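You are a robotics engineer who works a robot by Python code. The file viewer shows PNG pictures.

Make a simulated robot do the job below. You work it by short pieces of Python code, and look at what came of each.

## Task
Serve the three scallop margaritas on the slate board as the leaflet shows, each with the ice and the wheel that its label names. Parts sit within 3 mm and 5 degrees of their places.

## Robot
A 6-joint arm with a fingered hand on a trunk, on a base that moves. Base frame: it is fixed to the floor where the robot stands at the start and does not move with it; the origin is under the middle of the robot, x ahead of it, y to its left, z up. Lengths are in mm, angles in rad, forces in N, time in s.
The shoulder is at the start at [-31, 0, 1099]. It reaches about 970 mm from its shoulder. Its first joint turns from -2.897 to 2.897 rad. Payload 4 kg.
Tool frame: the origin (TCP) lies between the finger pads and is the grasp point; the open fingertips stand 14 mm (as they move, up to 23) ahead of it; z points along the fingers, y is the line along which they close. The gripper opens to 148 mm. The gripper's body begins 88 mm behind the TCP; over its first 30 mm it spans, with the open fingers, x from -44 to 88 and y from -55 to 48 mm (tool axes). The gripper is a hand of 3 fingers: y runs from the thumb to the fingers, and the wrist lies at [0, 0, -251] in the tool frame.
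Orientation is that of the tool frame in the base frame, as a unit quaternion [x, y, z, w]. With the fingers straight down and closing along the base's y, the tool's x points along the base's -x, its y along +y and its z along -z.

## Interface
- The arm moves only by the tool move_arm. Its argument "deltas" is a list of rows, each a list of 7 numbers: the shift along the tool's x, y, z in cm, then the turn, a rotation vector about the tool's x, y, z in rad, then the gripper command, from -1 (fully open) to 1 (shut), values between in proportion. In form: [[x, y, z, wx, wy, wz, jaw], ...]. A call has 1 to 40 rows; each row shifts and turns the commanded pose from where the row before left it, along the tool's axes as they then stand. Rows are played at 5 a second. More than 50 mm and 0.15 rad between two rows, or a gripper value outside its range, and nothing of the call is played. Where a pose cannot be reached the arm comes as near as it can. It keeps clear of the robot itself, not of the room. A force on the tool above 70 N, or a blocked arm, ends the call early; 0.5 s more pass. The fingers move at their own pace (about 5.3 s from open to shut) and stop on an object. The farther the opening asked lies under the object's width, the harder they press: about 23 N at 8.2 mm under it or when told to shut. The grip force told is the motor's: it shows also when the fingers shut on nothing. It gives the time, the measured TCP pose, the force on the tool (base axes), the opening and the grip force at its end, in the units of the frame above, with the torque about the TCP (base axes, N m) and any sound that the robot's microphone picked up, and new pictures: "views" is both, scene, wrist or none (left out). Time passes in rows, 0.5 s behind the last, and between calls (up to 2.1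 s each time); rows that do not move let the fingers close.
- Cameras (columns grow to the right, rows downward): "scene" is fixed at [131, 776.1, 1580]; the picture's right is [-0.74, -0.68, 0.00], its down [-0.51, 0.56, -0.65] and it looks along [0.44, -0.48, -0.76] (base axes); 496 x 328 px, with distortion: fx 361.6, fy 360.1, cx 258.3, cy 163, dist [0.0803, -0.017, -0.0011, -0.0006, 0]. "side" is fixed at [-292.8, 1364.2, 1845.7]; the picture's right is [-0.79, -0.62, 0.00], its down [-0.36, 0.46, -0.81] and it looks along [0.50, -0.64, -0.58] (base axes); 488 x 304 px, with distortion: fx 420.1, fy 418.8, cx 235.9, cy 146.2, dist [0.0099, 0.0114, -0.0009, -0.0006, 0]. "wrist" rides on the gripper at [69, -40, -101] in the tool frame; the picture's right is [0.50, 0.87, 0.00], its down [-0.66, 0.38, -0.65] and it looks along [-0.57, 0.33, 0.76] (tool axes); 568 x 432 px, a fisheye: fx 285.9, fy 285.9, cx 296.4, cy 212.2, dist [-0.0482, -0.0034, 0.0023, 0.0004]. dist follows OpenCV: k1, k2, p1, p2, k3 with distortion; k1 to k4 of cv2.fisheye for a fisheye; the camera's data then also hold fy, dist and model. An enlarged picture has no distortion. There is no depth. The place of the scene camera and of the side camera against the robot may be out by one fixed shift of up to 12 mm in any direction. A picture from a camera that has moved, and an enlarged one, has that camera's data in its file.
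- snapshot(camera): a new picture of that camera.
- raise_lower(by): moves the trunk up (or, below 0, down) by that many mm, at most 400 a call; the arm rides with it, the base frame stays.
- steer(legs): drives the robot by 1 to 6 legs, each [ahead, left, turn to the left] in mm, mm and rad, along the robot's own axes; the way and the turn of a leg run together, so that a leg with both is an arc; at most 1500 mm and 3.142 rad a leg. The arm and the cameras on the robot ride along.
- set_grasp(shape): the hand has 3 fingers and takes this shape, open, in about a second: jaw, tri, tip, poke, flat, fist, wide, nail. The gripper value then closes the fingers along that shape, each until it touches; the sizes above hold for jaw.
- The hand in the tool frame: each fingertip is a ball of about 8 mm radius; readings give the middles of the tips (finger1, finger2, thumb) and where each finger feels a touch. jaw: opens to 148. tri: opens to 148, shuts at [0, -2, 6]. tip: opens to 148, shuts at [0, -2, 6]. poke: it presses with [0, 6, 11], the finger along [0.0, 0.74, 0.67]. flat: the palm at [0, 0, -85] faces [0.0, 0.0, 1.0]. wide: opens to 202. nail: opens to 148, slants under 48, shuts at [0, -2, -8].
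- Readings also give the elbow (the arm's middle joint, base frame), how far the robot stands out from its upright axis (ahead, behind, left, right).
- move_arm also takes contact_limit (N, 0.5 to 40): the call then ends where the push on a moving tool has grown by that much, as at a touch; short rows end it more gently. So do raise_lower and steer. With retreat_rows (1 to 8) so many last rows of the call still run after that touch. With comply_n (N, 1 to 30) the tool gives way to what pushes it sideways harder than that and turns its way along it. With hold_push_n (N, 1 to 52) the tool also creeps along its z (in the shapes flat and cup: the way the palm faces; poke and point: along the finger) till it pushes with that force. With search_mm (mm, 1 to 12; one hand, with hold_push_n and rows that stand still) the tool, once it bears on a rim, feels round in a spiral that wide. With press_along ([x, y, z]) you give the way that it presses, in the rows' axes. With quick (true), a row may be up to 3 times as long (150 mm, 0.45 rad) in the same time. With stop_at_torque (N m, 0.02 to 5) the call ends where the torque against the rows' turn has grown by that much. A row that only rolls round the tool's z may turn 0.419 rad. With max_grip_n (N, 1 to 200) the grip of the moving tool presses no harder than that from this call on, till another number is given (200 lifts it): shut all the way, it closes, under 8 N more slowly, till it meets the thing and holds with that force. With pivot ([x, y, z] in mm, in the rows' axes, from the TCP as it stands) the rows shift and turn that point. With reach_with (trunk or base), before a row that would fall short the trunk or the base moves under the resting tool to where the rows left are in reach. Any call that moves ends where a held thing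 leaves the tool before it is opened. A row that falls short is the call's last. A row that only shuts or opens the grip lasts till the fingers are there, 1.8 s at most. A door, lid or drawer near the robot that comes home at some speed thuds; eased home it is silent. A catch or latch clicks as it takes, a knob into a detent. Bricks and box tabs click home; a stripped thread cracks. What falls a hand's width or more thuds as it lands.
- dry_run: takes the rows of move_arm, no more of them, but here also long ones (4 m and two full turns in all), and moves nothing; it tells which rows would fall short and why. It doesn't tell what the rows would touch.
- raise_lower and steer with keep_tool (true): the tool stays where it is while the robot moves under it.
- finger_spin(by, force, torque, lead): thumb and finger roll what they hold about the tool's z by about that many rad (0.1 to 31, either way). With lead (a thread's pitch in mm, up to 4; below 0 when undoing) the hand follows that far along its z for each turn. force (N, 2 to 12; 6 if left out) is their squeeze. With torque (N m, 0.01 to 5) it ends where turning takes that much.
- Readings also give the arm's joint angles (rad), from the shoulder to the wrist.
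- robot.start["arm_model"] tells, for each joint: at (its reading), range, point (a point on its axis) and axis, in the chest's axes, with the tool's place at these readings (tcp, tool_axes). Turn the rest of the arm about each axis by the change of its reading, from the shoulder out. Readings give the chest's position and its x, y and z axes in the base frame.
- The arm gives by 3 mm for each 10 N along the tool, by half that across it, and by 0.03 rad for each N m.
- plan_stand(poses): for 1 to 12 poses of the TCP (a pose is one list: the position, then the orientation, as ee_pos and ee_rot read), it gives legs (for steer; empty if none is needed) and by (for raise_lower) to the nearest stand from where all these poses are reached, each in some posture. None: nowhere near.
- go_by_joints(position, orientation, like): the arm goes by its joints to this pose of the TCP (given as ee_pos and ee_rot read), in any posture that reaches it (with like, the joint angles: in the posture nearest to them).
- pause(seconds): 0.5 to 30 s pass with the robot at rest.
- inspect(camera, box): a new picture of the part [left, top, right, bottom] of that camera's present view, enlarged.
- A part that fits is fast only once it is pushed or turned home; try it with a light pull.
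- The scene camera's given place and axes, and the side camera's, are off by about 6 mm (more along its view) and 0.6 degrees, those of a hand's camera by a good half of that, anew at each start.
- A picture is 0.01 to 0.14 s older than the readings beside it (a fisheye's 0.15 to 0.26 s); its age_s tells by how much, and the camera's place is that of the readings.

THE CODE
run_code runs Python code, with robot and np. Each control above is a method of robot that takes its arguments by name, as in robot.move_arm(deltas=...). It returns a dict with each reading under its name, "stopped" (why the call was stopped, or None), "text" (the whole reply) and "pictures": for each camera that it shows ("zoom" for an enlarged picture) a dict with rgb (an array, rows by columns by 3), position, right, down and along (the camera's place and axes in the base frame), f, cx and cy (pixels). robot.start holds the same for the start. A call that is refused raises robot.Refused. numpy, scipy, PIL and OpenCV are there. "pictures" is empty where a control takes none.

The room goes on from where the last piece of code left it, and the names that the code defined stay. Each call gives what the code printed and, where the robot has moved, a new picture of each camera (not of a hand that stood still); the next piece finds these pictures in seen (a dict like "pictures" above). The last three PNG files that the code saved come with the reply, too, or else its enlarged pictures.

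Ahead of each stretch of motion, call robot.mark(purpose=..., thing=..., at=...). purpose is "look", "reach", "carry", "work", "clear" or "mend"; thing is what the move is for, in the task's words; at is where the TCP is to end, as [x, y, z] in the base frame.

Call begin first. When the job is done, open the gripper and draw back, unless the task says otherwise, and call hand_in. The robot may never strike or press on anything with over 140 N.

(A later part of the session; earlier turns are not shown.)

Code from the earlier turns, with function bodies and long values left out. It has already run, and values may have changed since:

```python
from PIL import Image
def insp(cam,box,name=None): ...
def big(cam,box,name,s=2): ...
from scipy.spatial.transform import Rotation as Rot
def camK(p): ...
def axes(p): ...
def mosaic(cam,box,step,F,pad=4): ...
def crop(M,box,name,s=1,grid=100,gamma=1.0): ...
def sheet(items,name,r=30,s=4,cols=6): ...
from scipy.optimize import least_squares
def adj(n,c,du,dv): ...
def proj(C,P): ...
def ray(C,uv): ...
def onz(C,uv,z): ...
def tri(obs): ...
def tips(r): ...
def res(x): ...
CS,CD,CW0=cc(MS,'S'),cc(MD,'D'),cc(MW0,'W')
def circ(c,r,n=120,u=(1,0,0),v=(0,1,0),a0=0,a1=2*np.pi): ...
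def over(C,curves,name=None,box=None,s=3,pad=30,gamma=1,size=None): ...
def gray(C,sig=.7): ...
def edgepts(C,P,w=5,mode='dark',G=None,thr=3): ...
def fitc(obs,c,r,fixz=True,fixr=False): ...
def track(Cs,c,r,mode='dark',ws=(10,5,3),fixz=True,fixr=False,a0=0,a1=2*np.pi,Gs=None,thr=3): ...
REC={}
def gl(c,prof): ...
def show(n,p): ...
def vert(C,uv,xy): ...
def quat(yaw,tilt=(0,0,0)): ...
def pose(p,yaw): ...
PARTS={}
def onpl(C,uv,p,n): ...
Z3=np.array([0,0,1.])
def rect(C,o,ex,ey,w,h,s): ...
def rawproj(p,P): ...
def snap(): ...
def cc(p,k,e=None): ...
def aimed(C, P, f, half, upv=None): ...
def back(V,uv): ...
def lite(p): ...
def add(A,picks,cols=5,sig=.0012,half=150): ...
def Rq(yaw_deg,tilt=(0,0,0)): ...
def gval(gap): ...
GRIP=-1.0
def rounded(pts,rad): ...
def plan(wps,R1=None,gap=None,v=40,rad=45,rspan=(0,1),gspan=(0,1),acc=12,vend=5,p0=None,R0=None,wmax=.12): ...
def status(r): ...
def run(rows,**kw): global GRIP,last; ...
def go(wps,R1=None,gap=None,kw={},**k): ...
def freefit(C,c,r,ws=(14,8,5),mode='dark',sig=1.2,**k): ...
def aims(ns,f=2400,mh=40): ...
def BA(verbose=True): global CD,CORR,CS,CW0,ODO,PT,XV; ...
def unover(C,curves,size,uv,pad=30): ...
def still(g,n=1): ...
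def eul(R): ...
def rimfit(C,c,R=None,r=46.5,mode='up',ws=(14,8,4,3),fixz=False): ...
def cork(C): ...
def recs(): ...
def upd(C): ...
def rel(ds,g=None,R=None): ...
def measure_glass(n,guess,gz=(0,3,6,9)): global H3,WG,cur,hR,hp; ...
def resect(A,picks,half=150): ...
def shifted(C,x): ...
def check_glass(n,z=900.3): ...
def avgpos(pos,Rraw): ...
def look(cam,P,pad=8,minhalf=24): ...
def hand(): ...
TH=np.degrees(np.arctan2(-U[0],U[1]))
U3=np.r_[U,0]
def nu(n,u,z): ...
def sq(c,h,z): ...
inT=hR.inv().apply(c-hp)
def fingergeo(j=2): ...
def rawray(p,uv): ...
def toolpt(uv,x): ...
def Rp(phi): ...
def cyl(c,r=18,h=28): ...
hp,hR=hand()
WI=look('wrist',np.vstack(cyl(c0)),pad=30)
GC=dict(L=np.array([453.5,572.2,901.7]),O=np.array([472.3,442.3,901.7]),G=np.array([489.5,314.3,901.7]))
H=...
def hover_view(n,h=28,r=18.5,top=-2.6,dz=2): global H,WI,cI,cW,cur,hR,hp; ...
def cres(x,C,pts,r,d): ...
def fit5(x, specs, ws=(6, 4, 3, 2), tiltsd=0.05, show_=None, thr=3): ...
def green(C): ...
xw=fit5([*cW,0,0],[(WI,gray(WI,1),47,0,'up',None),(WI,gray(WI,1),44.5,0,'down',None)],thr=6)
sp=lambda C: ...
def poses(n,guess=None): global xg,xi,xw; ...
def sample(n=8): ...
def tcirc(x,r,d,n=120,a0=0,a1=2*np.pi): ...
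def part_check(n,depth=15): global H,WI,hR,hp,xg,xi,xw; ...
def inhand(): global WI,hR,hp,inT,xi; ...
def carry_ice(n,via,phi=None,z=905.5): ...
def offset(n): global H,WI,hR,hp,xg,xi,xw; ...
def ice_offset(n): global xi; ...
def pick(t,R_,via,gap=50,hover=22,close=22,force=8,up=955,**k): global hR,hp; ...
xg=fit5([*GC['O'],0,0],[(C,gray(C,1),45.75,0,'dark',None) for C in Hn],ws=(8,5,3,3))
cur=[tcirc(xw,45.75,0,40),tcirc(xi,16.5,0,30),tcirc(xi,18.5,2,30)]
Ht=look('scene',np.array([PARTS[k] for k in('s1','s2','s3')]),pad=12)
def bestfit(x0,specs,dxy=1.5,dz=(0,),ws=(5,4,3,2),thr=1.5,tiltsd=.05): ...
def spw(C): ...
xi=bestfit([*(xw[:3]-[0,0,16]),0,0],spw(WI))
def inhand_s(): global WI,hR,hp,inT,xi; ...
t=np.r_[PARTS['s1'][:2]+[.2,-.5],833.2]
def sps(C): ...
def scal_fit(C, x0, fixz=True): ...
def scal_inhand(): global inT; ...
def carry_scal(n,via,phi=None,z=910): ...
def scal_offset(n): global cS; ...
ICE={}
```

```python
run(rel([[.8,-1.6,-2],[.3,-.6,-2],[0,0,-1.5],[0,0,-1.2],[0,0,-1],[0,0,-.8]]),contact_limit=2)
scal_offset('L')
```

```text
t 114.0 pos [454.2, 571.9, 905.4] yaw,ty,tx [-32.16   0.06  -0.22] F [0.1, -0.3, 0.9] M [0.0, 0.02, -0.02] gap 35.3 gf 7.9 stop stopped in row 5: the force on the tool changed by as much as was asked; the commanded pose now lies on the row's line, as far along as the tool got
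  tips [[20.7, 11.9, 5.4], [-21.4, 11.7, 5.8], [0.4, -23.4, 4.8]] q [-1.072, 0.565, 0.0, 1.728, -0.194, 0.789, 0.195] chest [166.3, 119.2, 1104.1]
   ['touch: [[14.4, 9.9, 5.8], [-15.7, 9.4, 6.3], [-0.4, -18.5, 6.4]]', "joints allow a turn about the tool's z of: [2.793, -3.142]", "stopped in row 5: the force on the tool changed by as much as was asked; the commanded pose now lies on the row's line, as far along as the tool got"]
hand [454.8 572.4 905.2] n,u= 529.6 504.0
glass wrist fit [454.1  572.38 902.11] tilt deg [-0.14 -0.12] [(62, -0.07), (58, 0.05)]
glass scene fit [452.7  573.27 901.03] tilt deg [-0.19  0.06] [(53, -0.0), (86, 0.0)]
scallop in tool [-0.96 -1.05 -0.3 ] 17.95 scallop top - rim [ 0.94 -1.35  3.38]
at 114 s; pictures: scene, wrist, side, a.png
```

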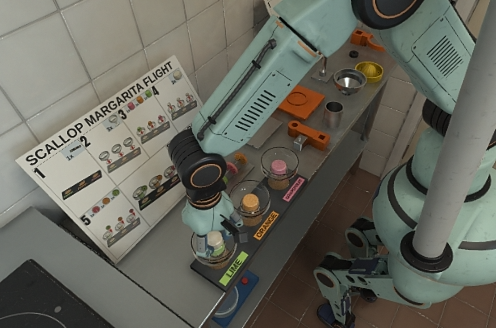

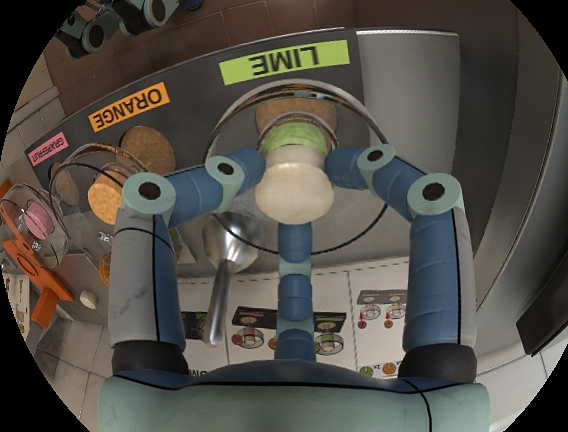

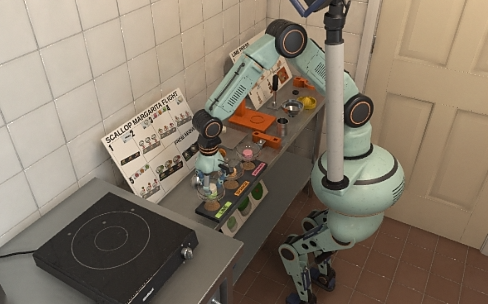

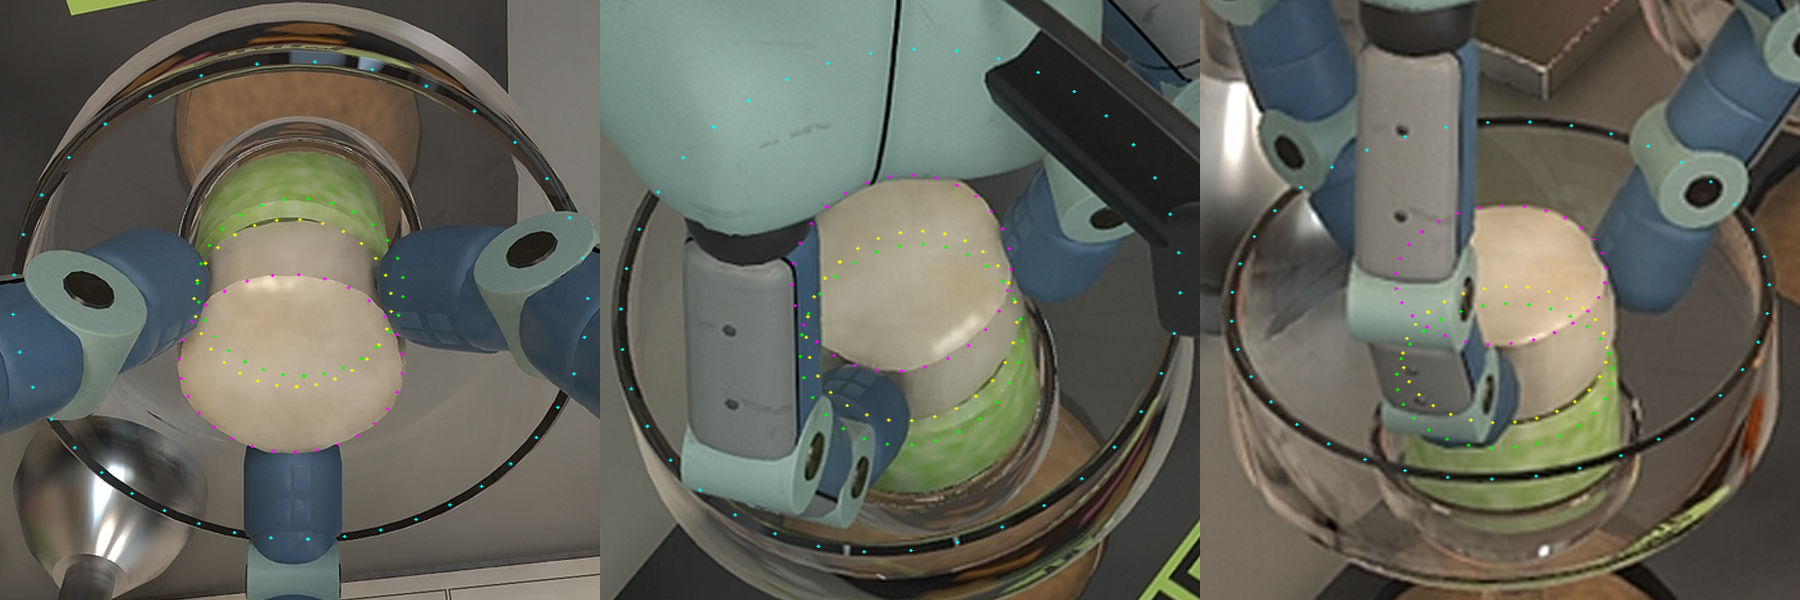

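```python
robot.mark(purpose='clear',thing='scallop in the LIME glass',at=[454.,572.,945.])
run(still(gval(43),1));snap();hp,hR=hand()
t=np.r_[PARTS['s2'][:2]+[.2,-.5],833.0]
robot.mark(purpose='reach',thing='second scallop',at=t.tolist())
pick(t,Rp(-40),[nu(630,220,950)],gap=52,up=958)
inhand_s();scal_inhand()
def overview(name='b.png',ns='LOG'):
    ims=[]
    for c_ in ('scene','side'):
        ims.append(np.hstack([over(look(c_,np.vstack([circ(GC[n],62),circ(REC[n],30),circ(GC[n]+[0,0,20],50)]),pad=3),[circ(GC[n],45.75,24),circ(np.r_[REC[n][:2],GC[n][2]+3],17.9,24),circ(REC[n],29,16)],size=560,pad=40) for n in ns]))
    Image.fromarray(np.vstack(ims)).save(name)
overview()
```

```text
t 115.1 pos [454.2, 571.9, 905.0] yaw,ty,tx [-32.16   0.06  -0.22] F [0.1, 0.0, 0.2] M [0.0, -0.02, 0.02] gap 43.3 gf 0.1 stop None
  tips [[25.1, 14.5, 5.0], [-24.4, 13.7, 5.0], [-0.2, -27.8, 5.5]] q [-1.072, 0.565, 0.0, 1.728, -0.194, 0.789, 0.195] chest [166.4, 119.3, 1104.1]
   ['mean force: [-0.03, 0.06, 0.83]', "joints allow a turn about the tool's z of: [2.793, -3.142]"]
t 119.4 pos [728.6, 182.1, 852.6] yaw,ty,tx [-32.05   0.22   0.06] F [0.3, -0.4, -0.3] M [0.03, 0.01, -0.03] gap 52.8 gf 0.1 stop None
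  tips [[28.7, 16.8, 5.5], [-29.2, 17.1, 5.7], [0.0, -34.4, 5.0]] q [-0.117, 0.609, 0.0, 1.676, -0.024, 0.707, -0.874] chest [166.3, 119.3, 1104.2]
   ["joints allow a turn about the tool's z of: [3.84, -2.094]"]
err [-1.3 -0.5 20.4] [-0.04  0.17  0.04]
t 121.2 pos [728.1, 183.2, 833.1] yaw,ty,tx [-32.05   0.19   0.17] F [0.1, 0.0, -0.2] M [-0.01, 0.01, 0.02] gap 35.5 gf 7.7 stop None
  tips [[21.1, 11.3, 5.1], [-21.4, 11.4, 4.9], [-0.2, -23.9, 5.3]] q [-0.119, 0.648, 0.0, 1.674, -0.026, 0.67, -0.873] chest [166.5, 119.3, 1104.1]
   ['touch: [[16.2, 9.2, 7.1], [-16.2, 10.1, 5.5], [0.0, -18.5, 5.8]]', "joints allow a turn about the tool's z of: [3.84, -2.094]"]
hand [729.2 184.1 833.4] n,u= 747.7 81.5
scallop in tool [ 0.7  -1.46 -0.29] 17.58 104
at 121 s; pictures: scene, wrist, side, a.png, b.png
```

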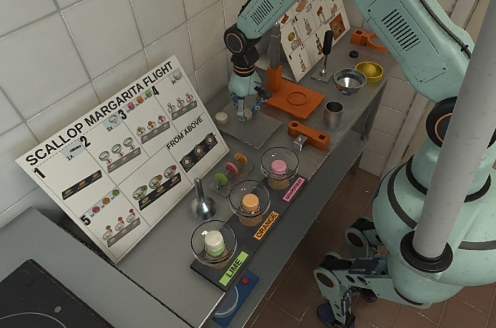

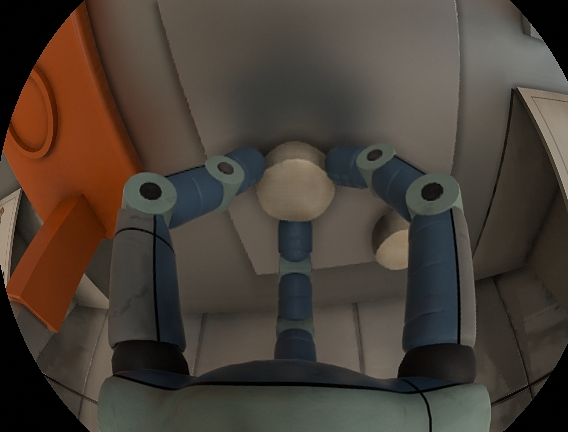

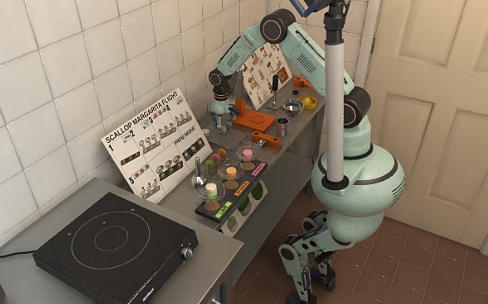

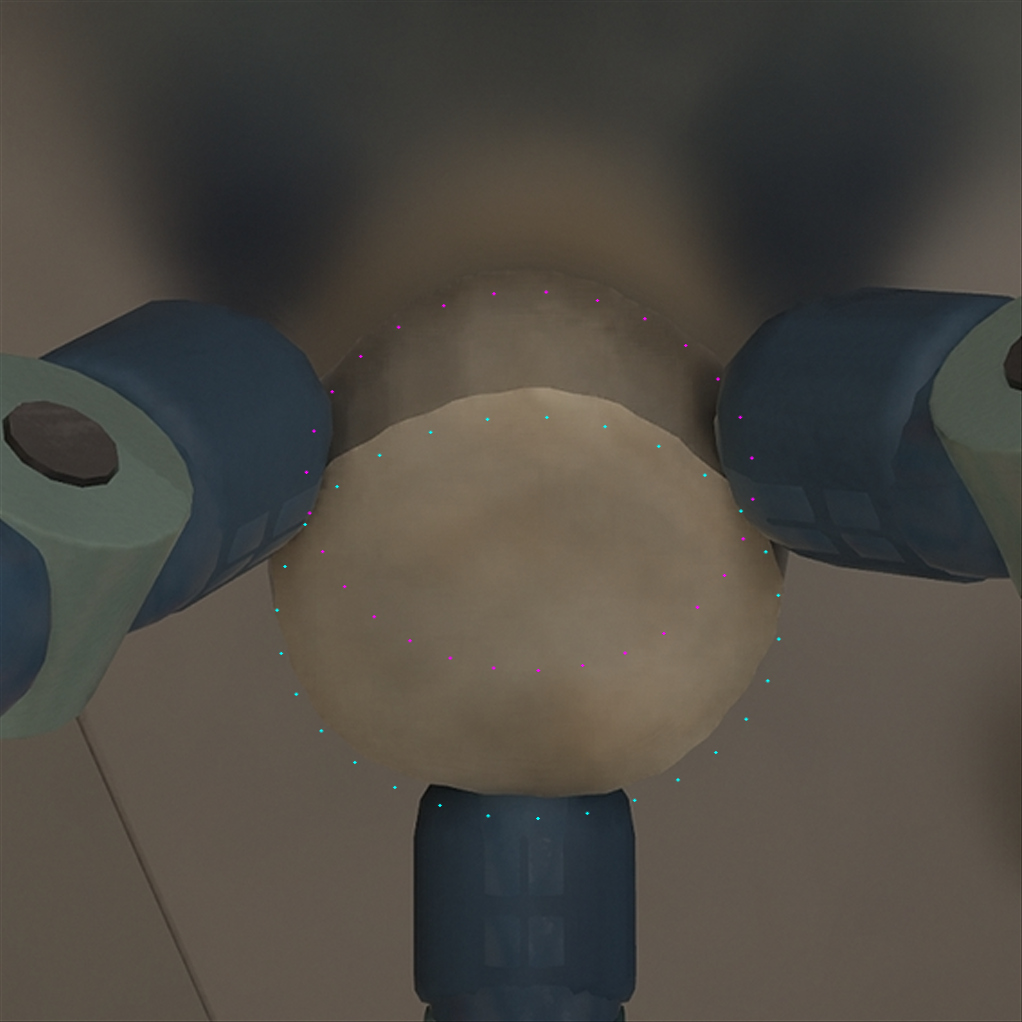

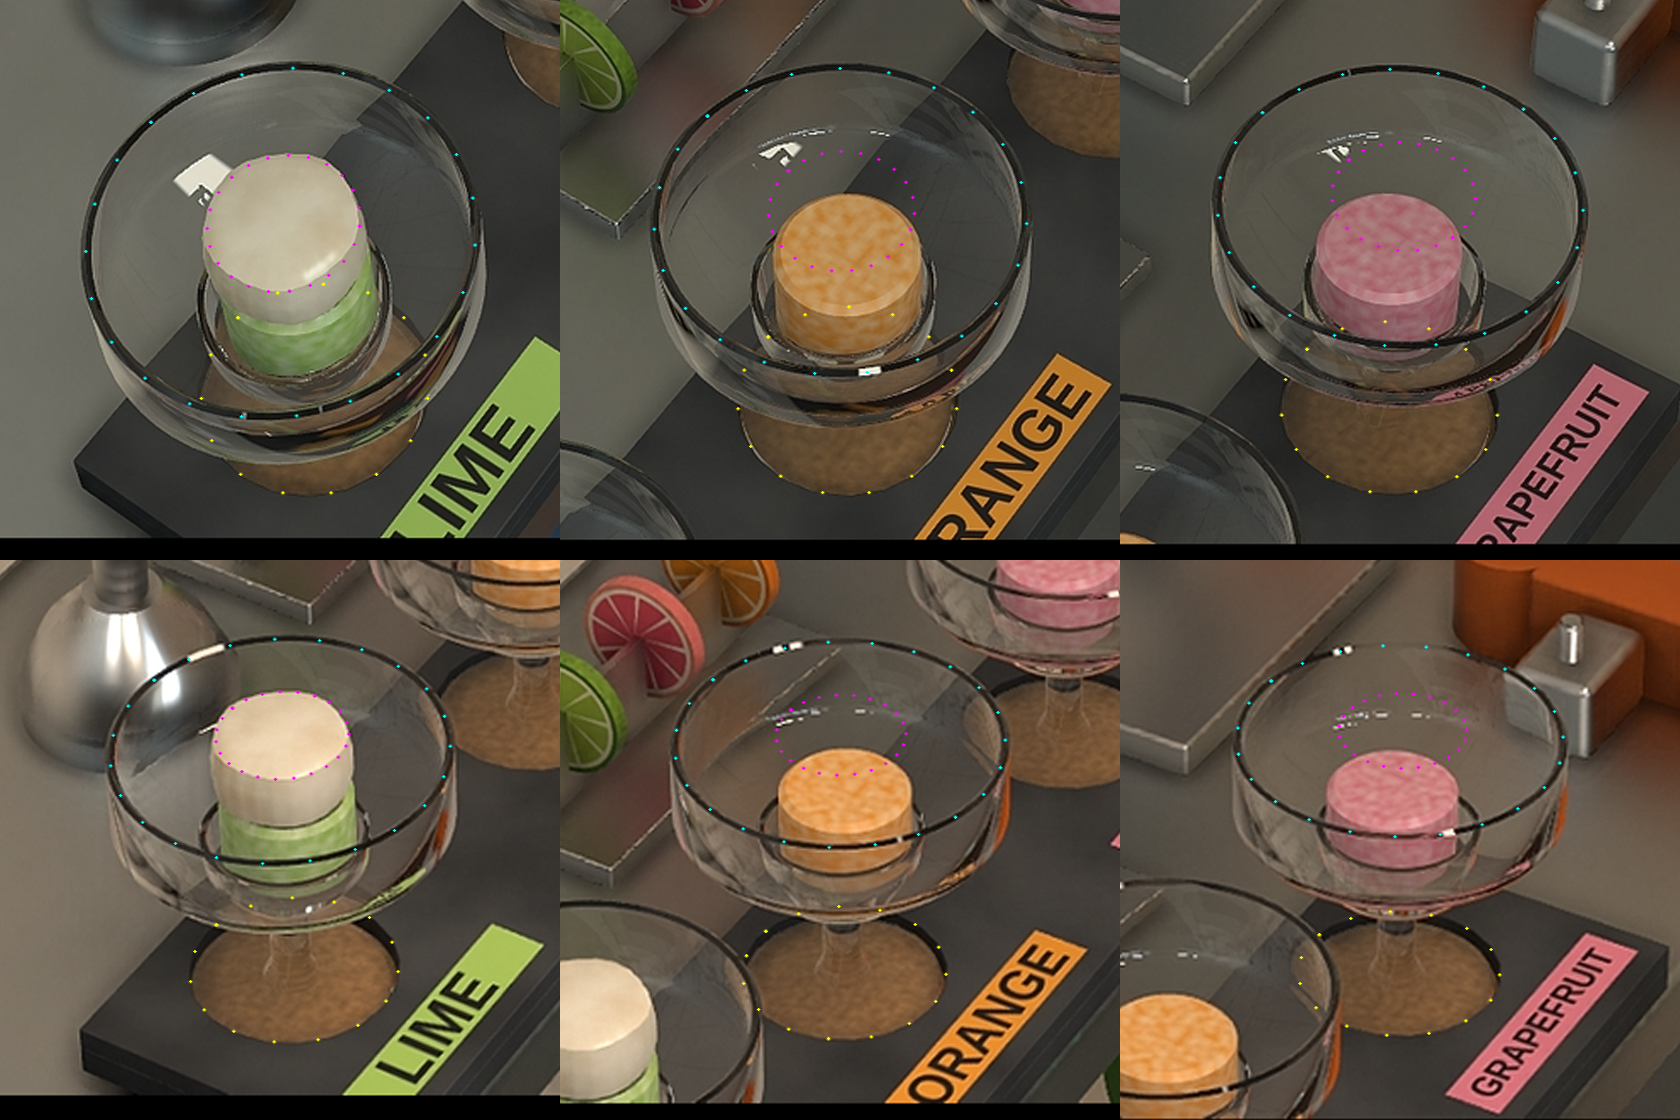

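```python
c_,r_,p_=scal_fit(WI,hp+hR.apply([-.5,-.8,1.2]));inT=hR.inv().apply(c_-hp);print(inT,r_)
robot.mark(purpose='carry',thing='scallop onto the orange ice in the ORANGE glass',at=[472.,442.,906.])
carry_scal('O',[[hp[0],hp[1],890],nu(620,230,955)],z=912)
scal_offset('O')
for C in H.values(): print((scal_fit(C,cS+xg[:3]-xw[:3])[0]-xg[:3]).round(2))
```

```text
[-0.27699597 -0.89646394  1.20086242] 17.837987917192606
t 125.0 pos [473.7, 442.6, 911.9] yaw,ty,tx [-32.05   0.11   0.03] F [0.8, -0.1, -0.7] M [-0.02, 0.0, -0.02] gap 35.7 gf 7.7 stop None
  tips [[21.1, 11.3, 5.1], [-21.4, 11.4, 4.9], [-0.2, -23.9, 5.3]] q [-0.876, 0.344, 0.0, 2.079, -0.194, 0.632, 0.019] chest [166.4, 119.3, 1104.2]
   ['touch: [[16.6, 8.6, 6.9], [-16.4, 9.7, 6.3], [-0.3, -18.4, 6.5]]', "joints allow a turn about the tool's z of: [2.967, -2.967]"]
hand [474.1 441.9 911.8] n,u= 530.7 372.1
glass wrist fit [471.92 441.81 902.61] tilt deg [ 0.02 -0.04] [(55, -0.09), (61, 0.05)]
glass scene fit [471.85 442.33 901.33] tilt deg [-0.15  0.28] [(84, 0.0), (83, -0.0)]
scallop in tool [-0.91 -0.53  1.2 ] 17.97 scallop top - rim [ 2.68 -0.81  7.97]
[ 3.14 -1.14  7.97]
[2.91 0.37 7.97]
at 125 s; pictures: scene, wrist, side, a.png
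```

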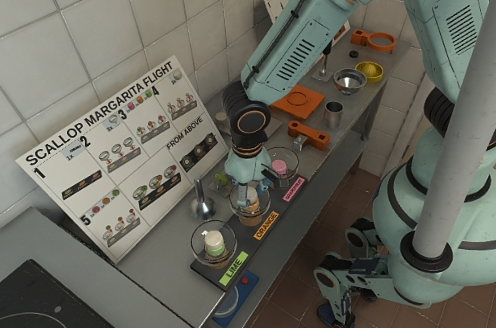

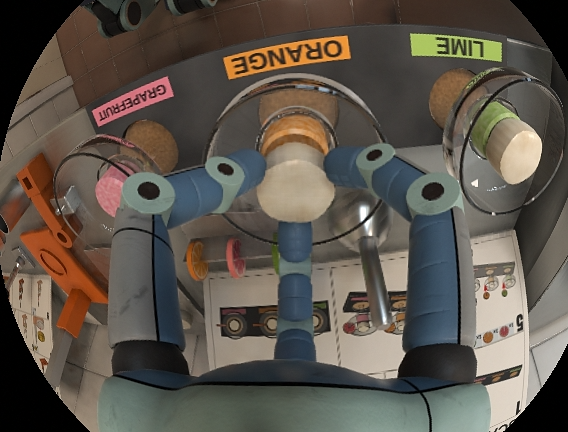

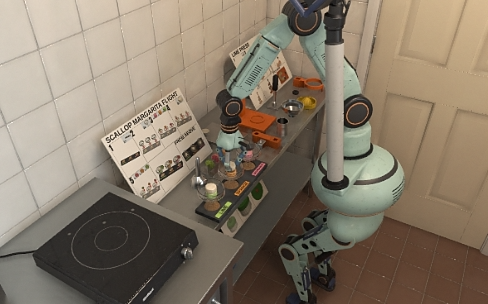

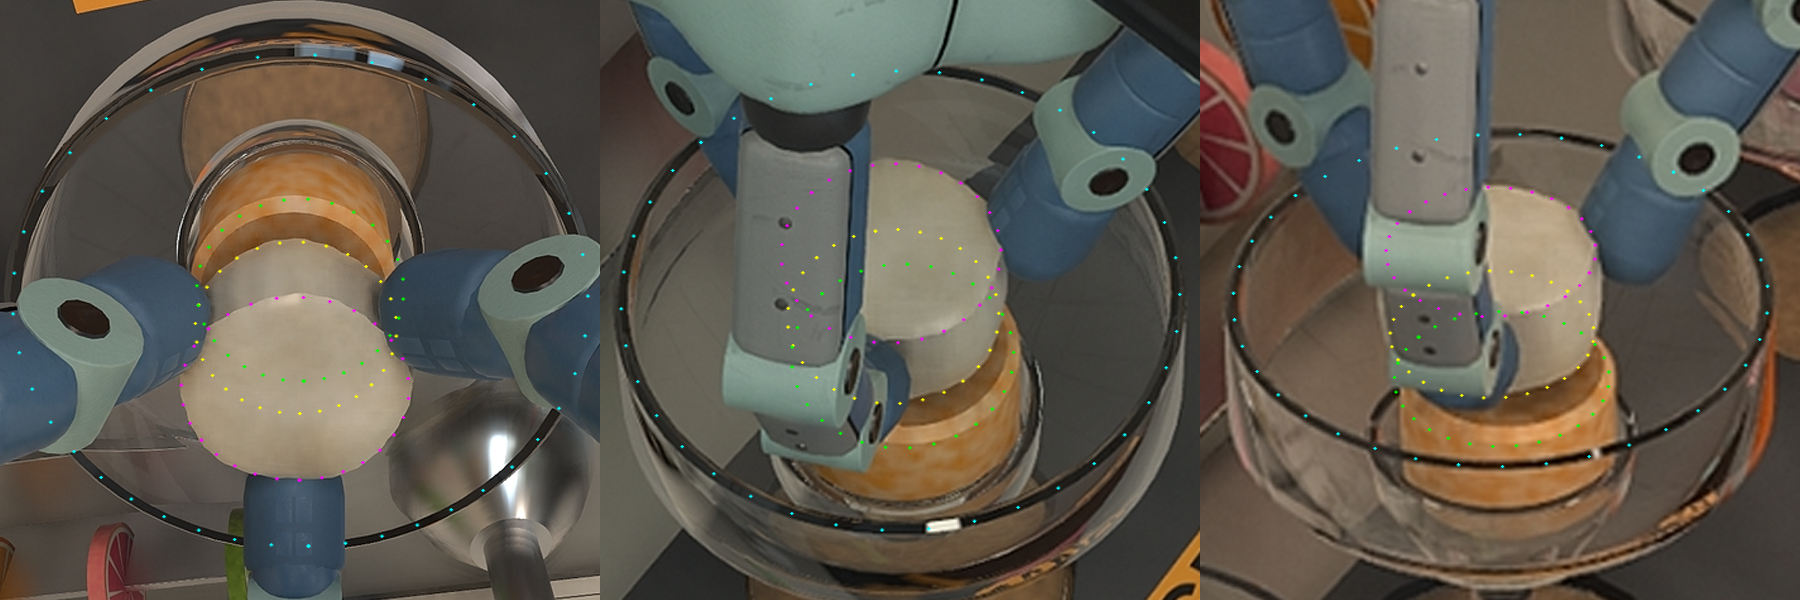

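```python
run(rel([[-2,0,-1],[-1.1,.1,-1.3],[0,0,-1.3],[0,0,-1.2],[0,0,-1],[0,0,-1],[0,0,-.8]]),contact_limit=2)
scal_offset('O')
```

```text
t 127.0 pos [470.4, 441.4, 906.2] yaw,ty,tx [-32.05   0.11   0.03] F [-0.2, 0.0, 0.6] M [0.0, 0.0, 0.0] gap 35.6 gf 8.2 stop stopped in row 7: the force on the tool changed by as much as was asked; the commanded pose now lies on the row's line, as far along as the tool got
  tips [[21.1, 11.3, 5.1], [-21.4, 11.4, 4.9], [-0.2, -23.9, 5.3]] q [-0.881, 0.351, 0.0, 2.089, -0.199, 0.614, 0.03] chest [166.4, 119.3, 1104.1]
   ['touch: [[15.9, 9.3, 6.2], [-16.3, 9.9, 5.9], [-0.8, -18.3, 6.1]]', "joints allow a turn about the tool's z of: [2.967, -2.967]", "stopped in row 7: the force on the tool changed by as much as was asked; the commanded pose now lies on the row's line, as far along as the tool got"]
hand [471.5 441.8 906.3] n,u= 528.0 372.4
glass wrist fit [472.87 441.43 902.59] tilt deg [-0.08 -0.07] [(62, -0.09), (62, 0.05)]
glass scene fit [471.68 442.54 901.54] tilt deg [-0.12  0.42] [(70, -0.0), (83, -0.01)]
scallop in tool [-1.01 -0.42  1.2 ] 17.99 scallop top - rim [-0.78 -0.48  2.53]
at 127 s; pictures: scene, wrist, side, a.png
```

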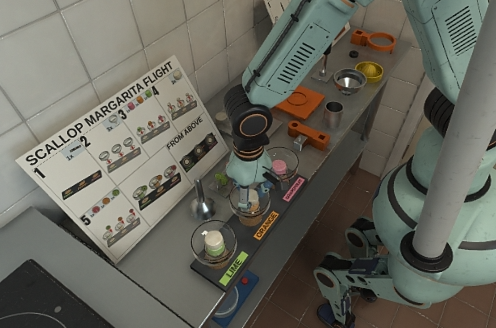

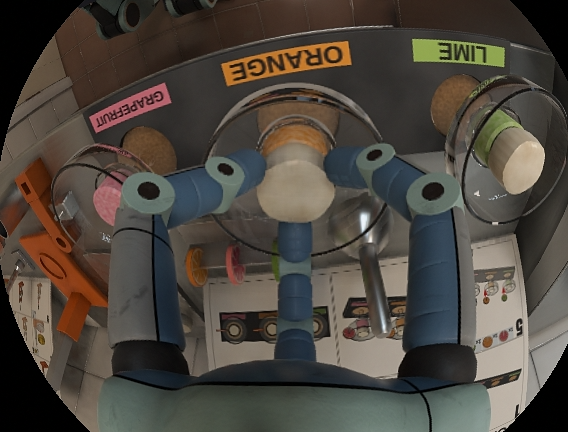

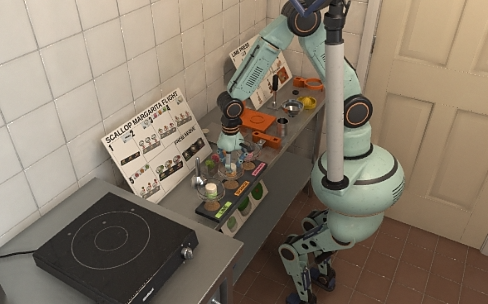

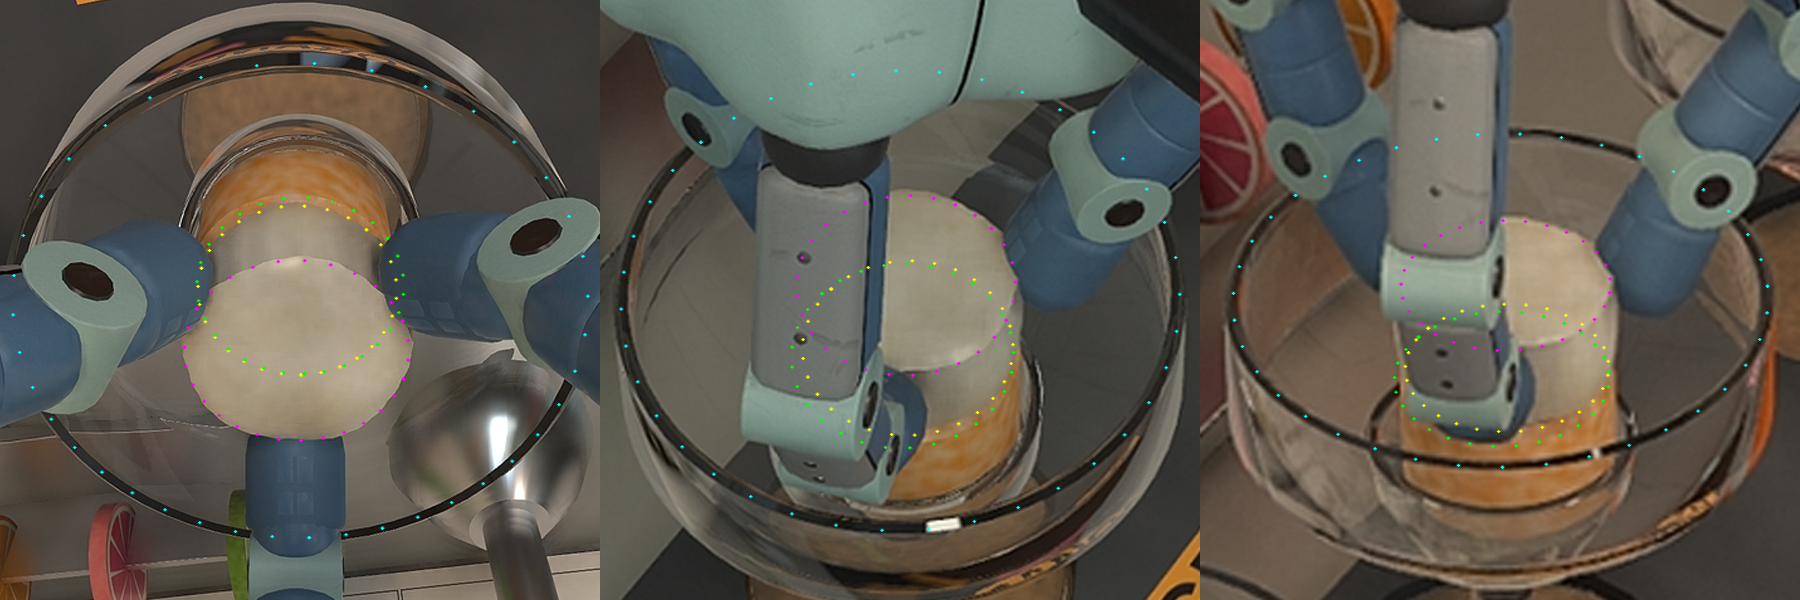

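```python
robot.mark(purpose='clear',thing='scallop',at=[471,441.6,906.2])
r=run(still(gval(43),1));snap();hp,hR=hand();print(hp,eul(hR))
import inspect as _i
```

```text
t 128.1 pos [470.4, 441.4, 906.1] yaw,ty,tx [-32.05   0.11   0.03] F [0.1, 0.1, -0.3] M [-0.02, 0.02, -0.03] gap 43.7 gf 0.1 stop None
  tips [[24.2, 13.9, 5.9], [-24.4, 14.6, 5.1], [-0.3, -27.6, 5.6]] q [-0.881, 0.351, 0.0, 2.089, -0.199, 0.614, 0.03] chest [166.4, 119.3, 1104.1]
   ['mean force: [0.12, 0.04, 0.38]', "joints allow a turn about the tool's z of: [2.967, -2.967]"]
[471.45483924 441.82836651 906.21964688] [-32.17   0.11   0.07]
at 128 s; pictures: scene, wrist, side
```

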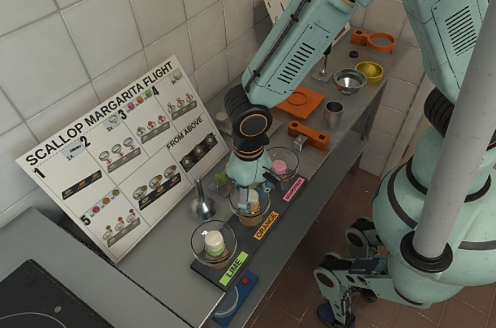

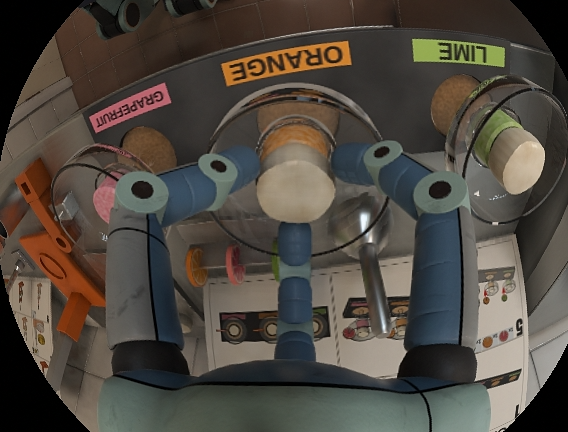

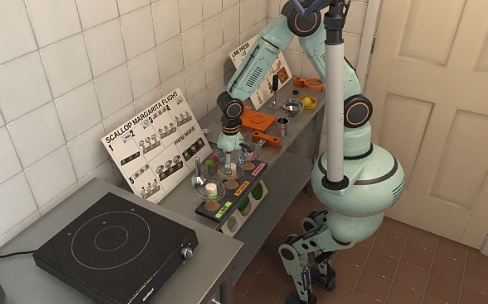

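```python
t=np.r_[PARTS['s3'][:2]+[.2,-.5],832.5]
robot.mark(purpose='reach',thing='scallop',at=[float(x) for x in t])
pick(t,Rp(0),[nu(660,190,955)],gap=52,up=958);inhand_s();scal_inhand()
```

```text
t 131.7 pos [775.7, 248.0, 852.3] yaw,ty,tx [ 8.02  0.23 -0.02] F [0.7, -0.3, -0.4] M [0.01, -0.01, -0.01] gap 51.0 gf 0.1 stop None
  tips [[29.4, 17.1, 5.7], [-29.9, 16.8, 6.3], [-0.5, -34.3, 6.2]] q [-0.218, 0.73, 0.0, 1.429, -0.045, 0.834, -1.461] chest [166.4, 119.3, 1104.2]
   ["joints allow a turn about the tool's z of: [4.363, -1.396]"]
err [ 1.6  2.  20.5] [-0.02  0.06 -0.01]
t 133.7 pos [772.2, 244.0, 832.2] yaw,ty,tx [ 7.91  0.11 -0.01] F [0.5, 0.1, -0.2] M [0.01, -0.02, -0.01] gap 33.6 gf 8.0 stop None
  tips [[22.1, 11.2, 5.6], [-20.9, 11.9, 5.9], [0.4, -22.4, 5.1]] q [-0.215, 0.759, 0.0, 1.44, -0.045, 0.794, -1.463] chest [166.4, 119.3, 1104.1]
   ['touch: [[16.3, 9.9, 5.8], [-15.4, 10.2, 6.8], [-0.3, -17.3, 5.3]]', "joints allow a turn about the tool's z of: [4.363, -1.396]"]
hand [773.2 244.5 832.5] n,u= 799.5 135.3
scallop in tool [-0.2   0.12 -0.3 ] 18.21 117
at 134 s; pictures: scene, wrist, side, a.png
```

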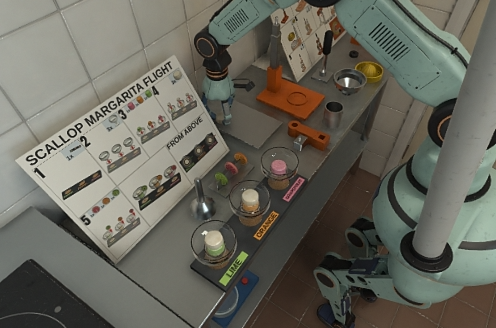

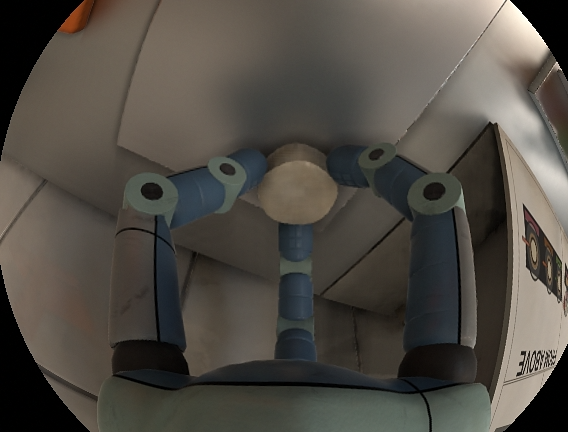

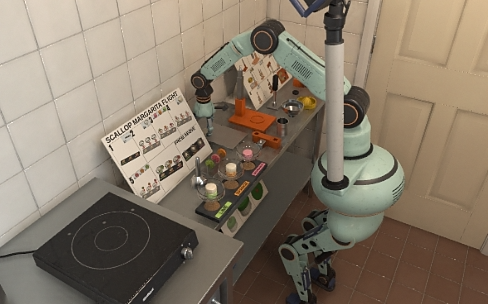

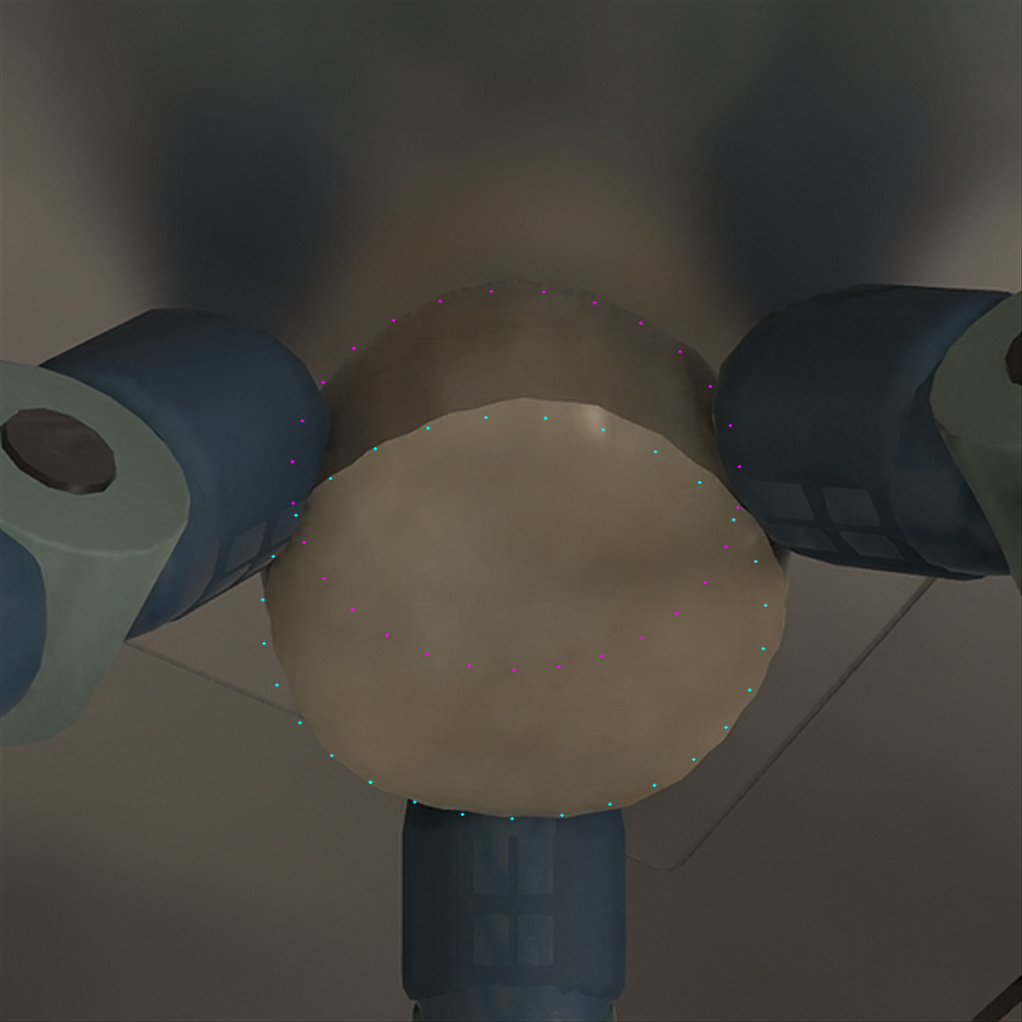

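```python
robot.mark(purpose='carry',thing='scallop',at=[490.3,314.3,905.5])
carry_scal('G',[[hp[0],hp[1],890],nu(640,170,955)],z=911);scal_offset('G')
```

```text
t 137.3 pos [489.4, 314.1, 910.8] yaw,ty,tx [ 7.91  0.11 -0.01] F [0.1, -0.7, -0.8] M [-0.01, 0.02, -0.03] gap 33.6 gf 7.4 stop None
  tips [[21.1, 11.6, 5.7], [-20.9, 11.9, 5.9], [0.4, -22.4, 5.1]] q [-0.6, 0.18, 0.0, 2.32, -0.175, 0.524, -0.96] chest [166.3, 119.3, 1104.1]
   ['touch: [[16.0, 10.0, 5.1], [-16.2, 9.9, 6.2], [-0.4, -17.7, 4.7]]', "joints allow a turn about the tool's z of: [3.84, -1.92]"]
hand [489.4 313.7 911.2] n,u= 528.1 243.0
glass wrist fit [490.76 314.27 901.9 ] tilt deg [-0.02 -0.06] [(65, -0.06), (57, 0.07)]
glass scene fit [490.02 314.11 901.5 ] tilt deg [-0.02 -0.12] [(80, 0.0), (81, 0.0)]
scallop in tool [-0.6   0.37 -0.3 ] 18.12 scallop top - rim [-0.78 -0.11  9.6 ]
at 137 s; pictures: scene, wrist, side, a.png
```

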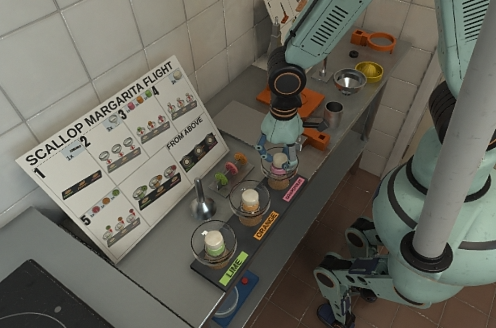

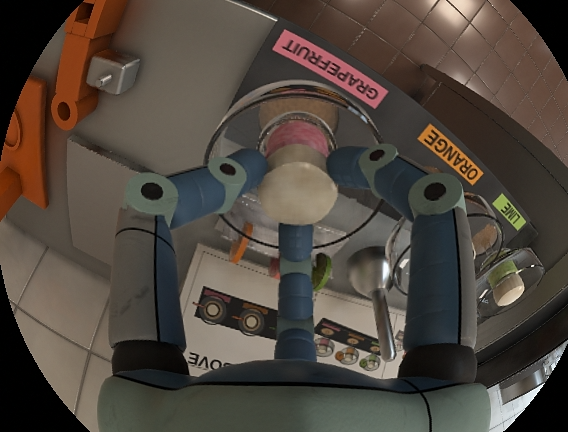

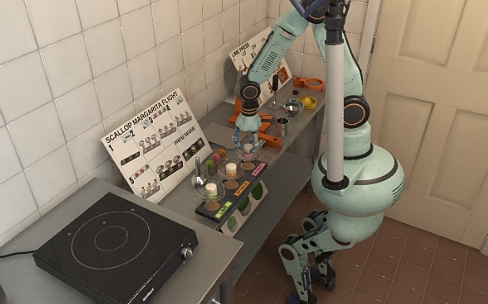

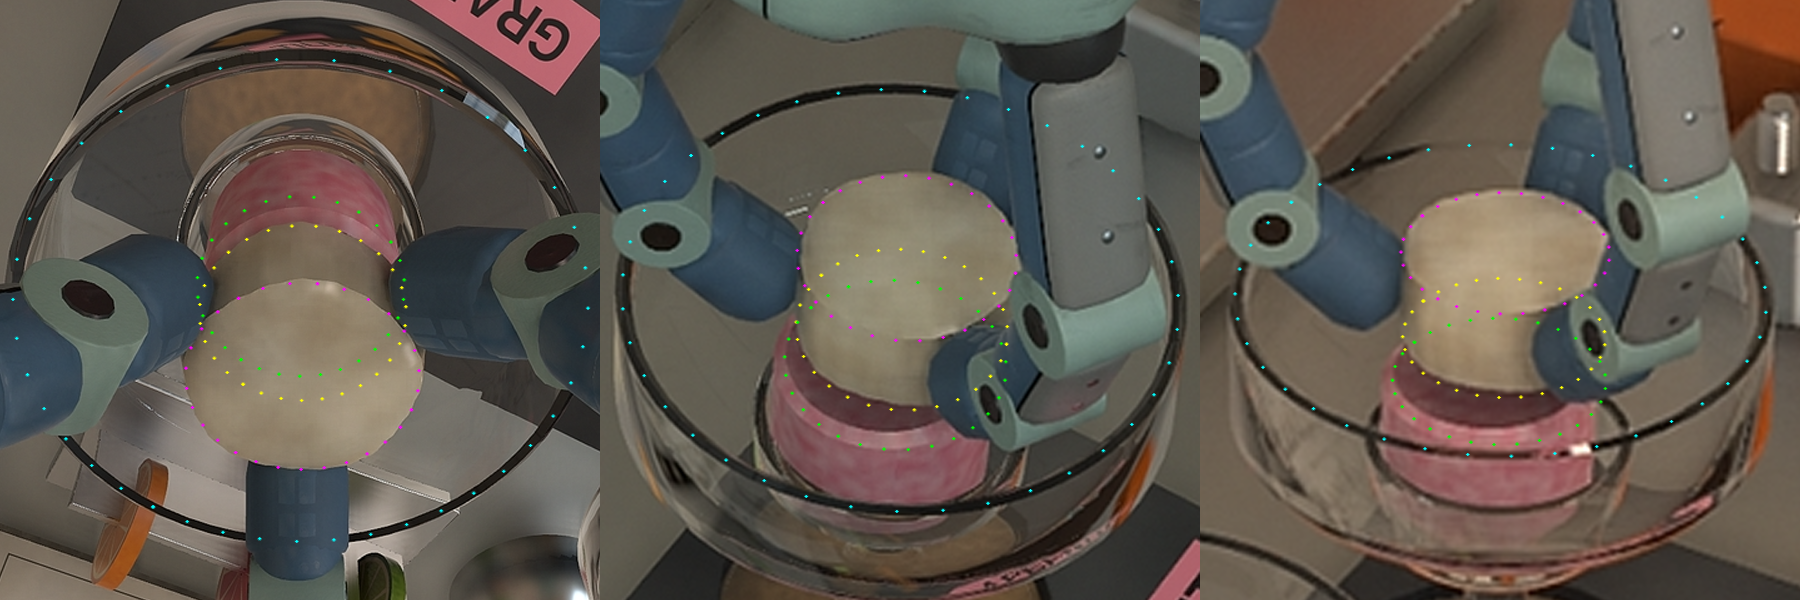

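```python
run(rel([[.5,.2,-1.8],[.5,.2,-1.6],[0,0,-1.2],[0,0,-1],[0,0,-.8],[0,0,-.7],[0,0,-.6],[0,0,-.5]]),contact_limit=2);scal_offset('G')
```

```text
t 139.8 pos [491.4, 313.9, 903.6] yaw,ty,tx [ 7.91  0.11 -0.01] F [0.6, -0.5, 0.9] M [0.01, -0.03, -0.01] gap 33.7 gf 8.4 stop stopped in row 8: the force on the tool changed by as much as was asked; the commanded pose now lies on the row's line, as far along as the tool got
  tips [[21.3, 12.0, 5.1], [-20.9, 11.9, 5.9], [0.4, -22.4, 5.1]] q [-0.597, 0.201, 0.0, 2.32, -0.18, 0.503, -0.958] chest [166.3, 119.3, 1104.1]
   ['touch: [[15.9, 11.5, 4.9], [-15.0, 8.8, 5.3], [0.1, -17.6, 5.5]]', "joints allow a turn about the tool's z of: [3.84, -1.92]", "stopped in row 8: the force on the tool changed by as much as was asked; the commanded pose now lies on the row's line, as far along as the tool got"]
hand [491.3 313.6 903.5] n,u= 530.0 242.7
glass wrist fit [490.78 313.73 901.42] tilt deg [ 0.08 -0.02] [(69, -0.07), (61, 0.07)]
glass scene fit [490.01 314.2  901.61] tilt deg [ 0.04 -0.13] [(81, 0.0), (83, 0.01)]
scallop in tool [-0.59  0.51 -0.3 ] 18.15 scallop top - rim [1.07 0.47 2.4 ]
at 140 s; pictures: scene, wrist, side, a.png
```

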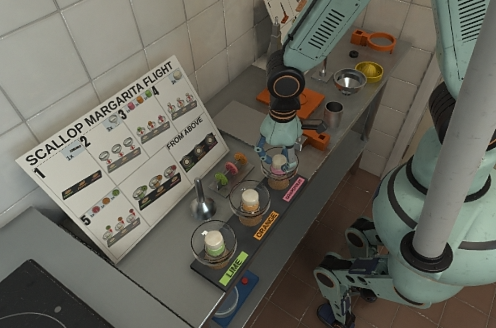

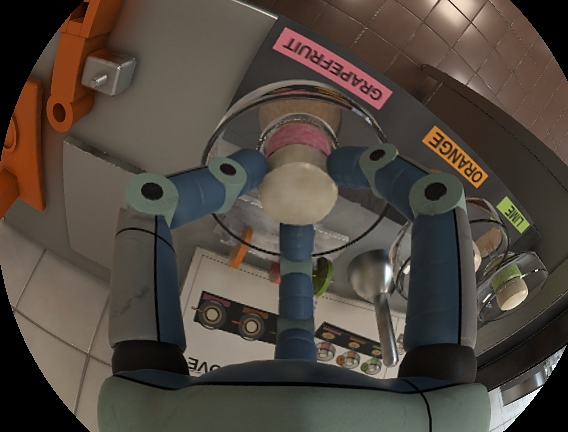

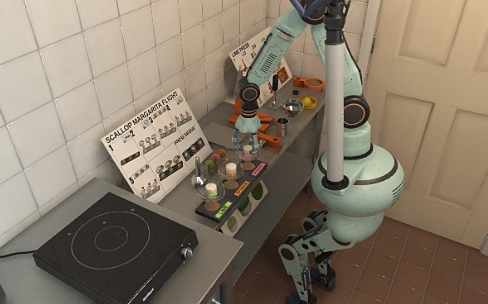

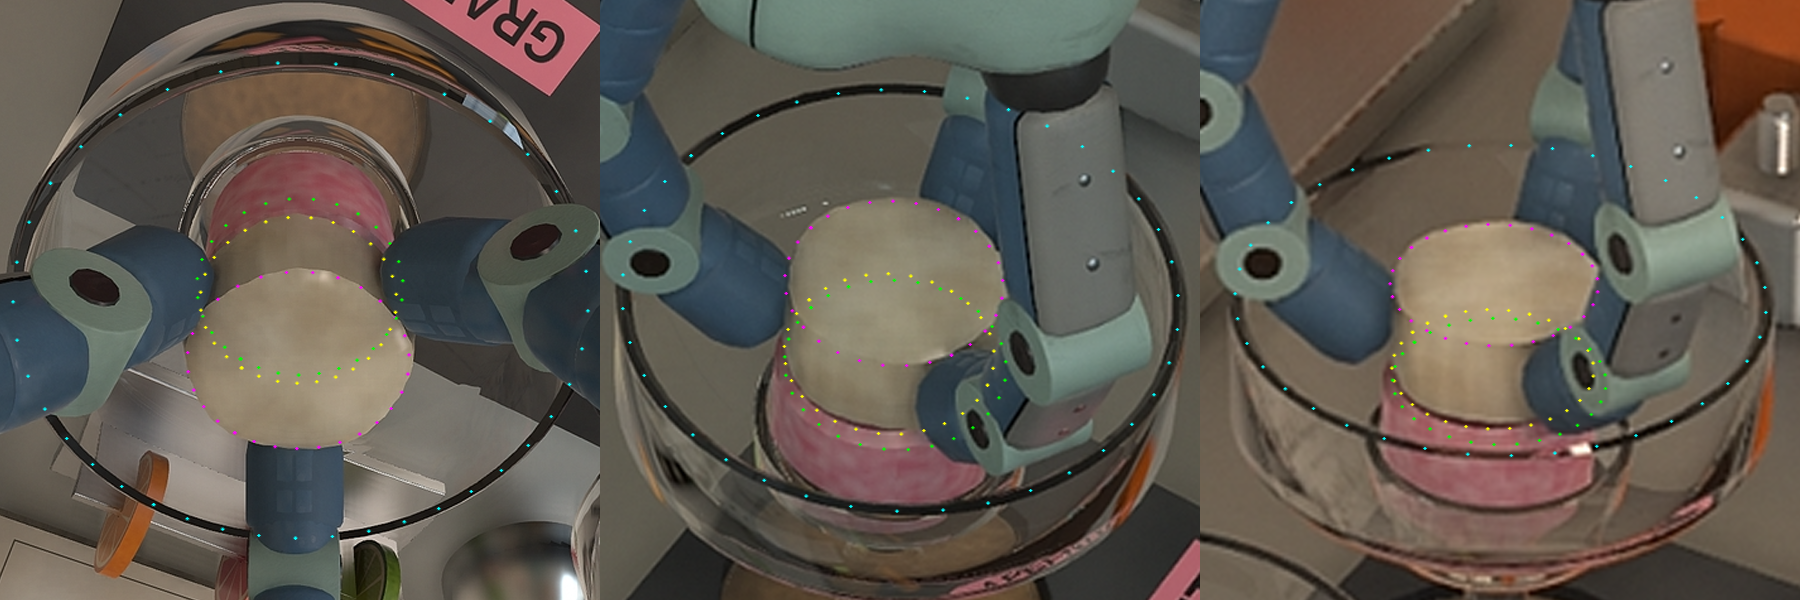

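```python
robot.mark(purpose='clear',thing='scallop',at=[491.3,313.6,903.5])
run(still(gval(41.5),1));snap();hp,hR=hand()
WH={}
for k,uv in dict(L=(1275.6,1071.4),G=(1335.9,1008.9),O=(1392.9,950.6)).items():
    WH[k]=onz(CS,np.array(uv),841.7)-3*U3;show(k,WH[k])
def wcirc(c,nv,r=20,off=0,n=40):
    nv=np.array(nv,float);nv/=np.linalg.norm(nv);a=np.cross(Z3,nv);a/=np.linalg.norm(a);b=np.cross(nv,a);t=np.linspace(0,2*np.pi,n,endpoint=False)
    return np.array(c)+off*nv+r*(np.cos(t)[:,None]*a+np.sin(t)[:,None]*b)
cur=[wcirc(WH[k],U3,20,o) for k in 'LGO' for o in (3,-3)]
WV={c:look(c,np.vstack(cur),pad=8) for c in ('scene','side','wrist')}
Image.fromarray(np.hstack([over(WV[c],cur,size=660,pad=30,gamma=.7) for c in WV])).save('a.png')
Image.fromarray(np.hstack([over(C,cur,size=900,pad=30,gamma=.7) for C in (CS,CD)])).save('b.png')
```

```text
t 140.9 pos [491.4, 313.8, 903.4] yaw,ty,tx [ 7.91  0.11 -0.01] F [-0.1, 0.0, 0.6] M [0.03, -0.01, -0.01] gap 41.9 gf 0.1 stop None
  tips [[24.3, 14.2, 5.5], [-24.2, 13.9, 6.1], [-0.4, -27.6, 5.1]] q [-0.597, 0.201, 0.0, 2.32, -0.18, 0.503, -0.958] chest [166.4, 119.3, 1104.1]
   ['mean force: [0.16, 0.11, 0.48]', "joints allow a turn about the tool's z of: [3.84, -1.92]"]
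L [596.3 420.7 841.7] n,u= 648.8 334.2
G [601.7 378.6 841.7] n,u= 648.3 291.7
O [606.7 337.1 841.7] n,u= 647.5 250.0
at 141 s; pictures: scene, wrist, side, a.png, b.png
```

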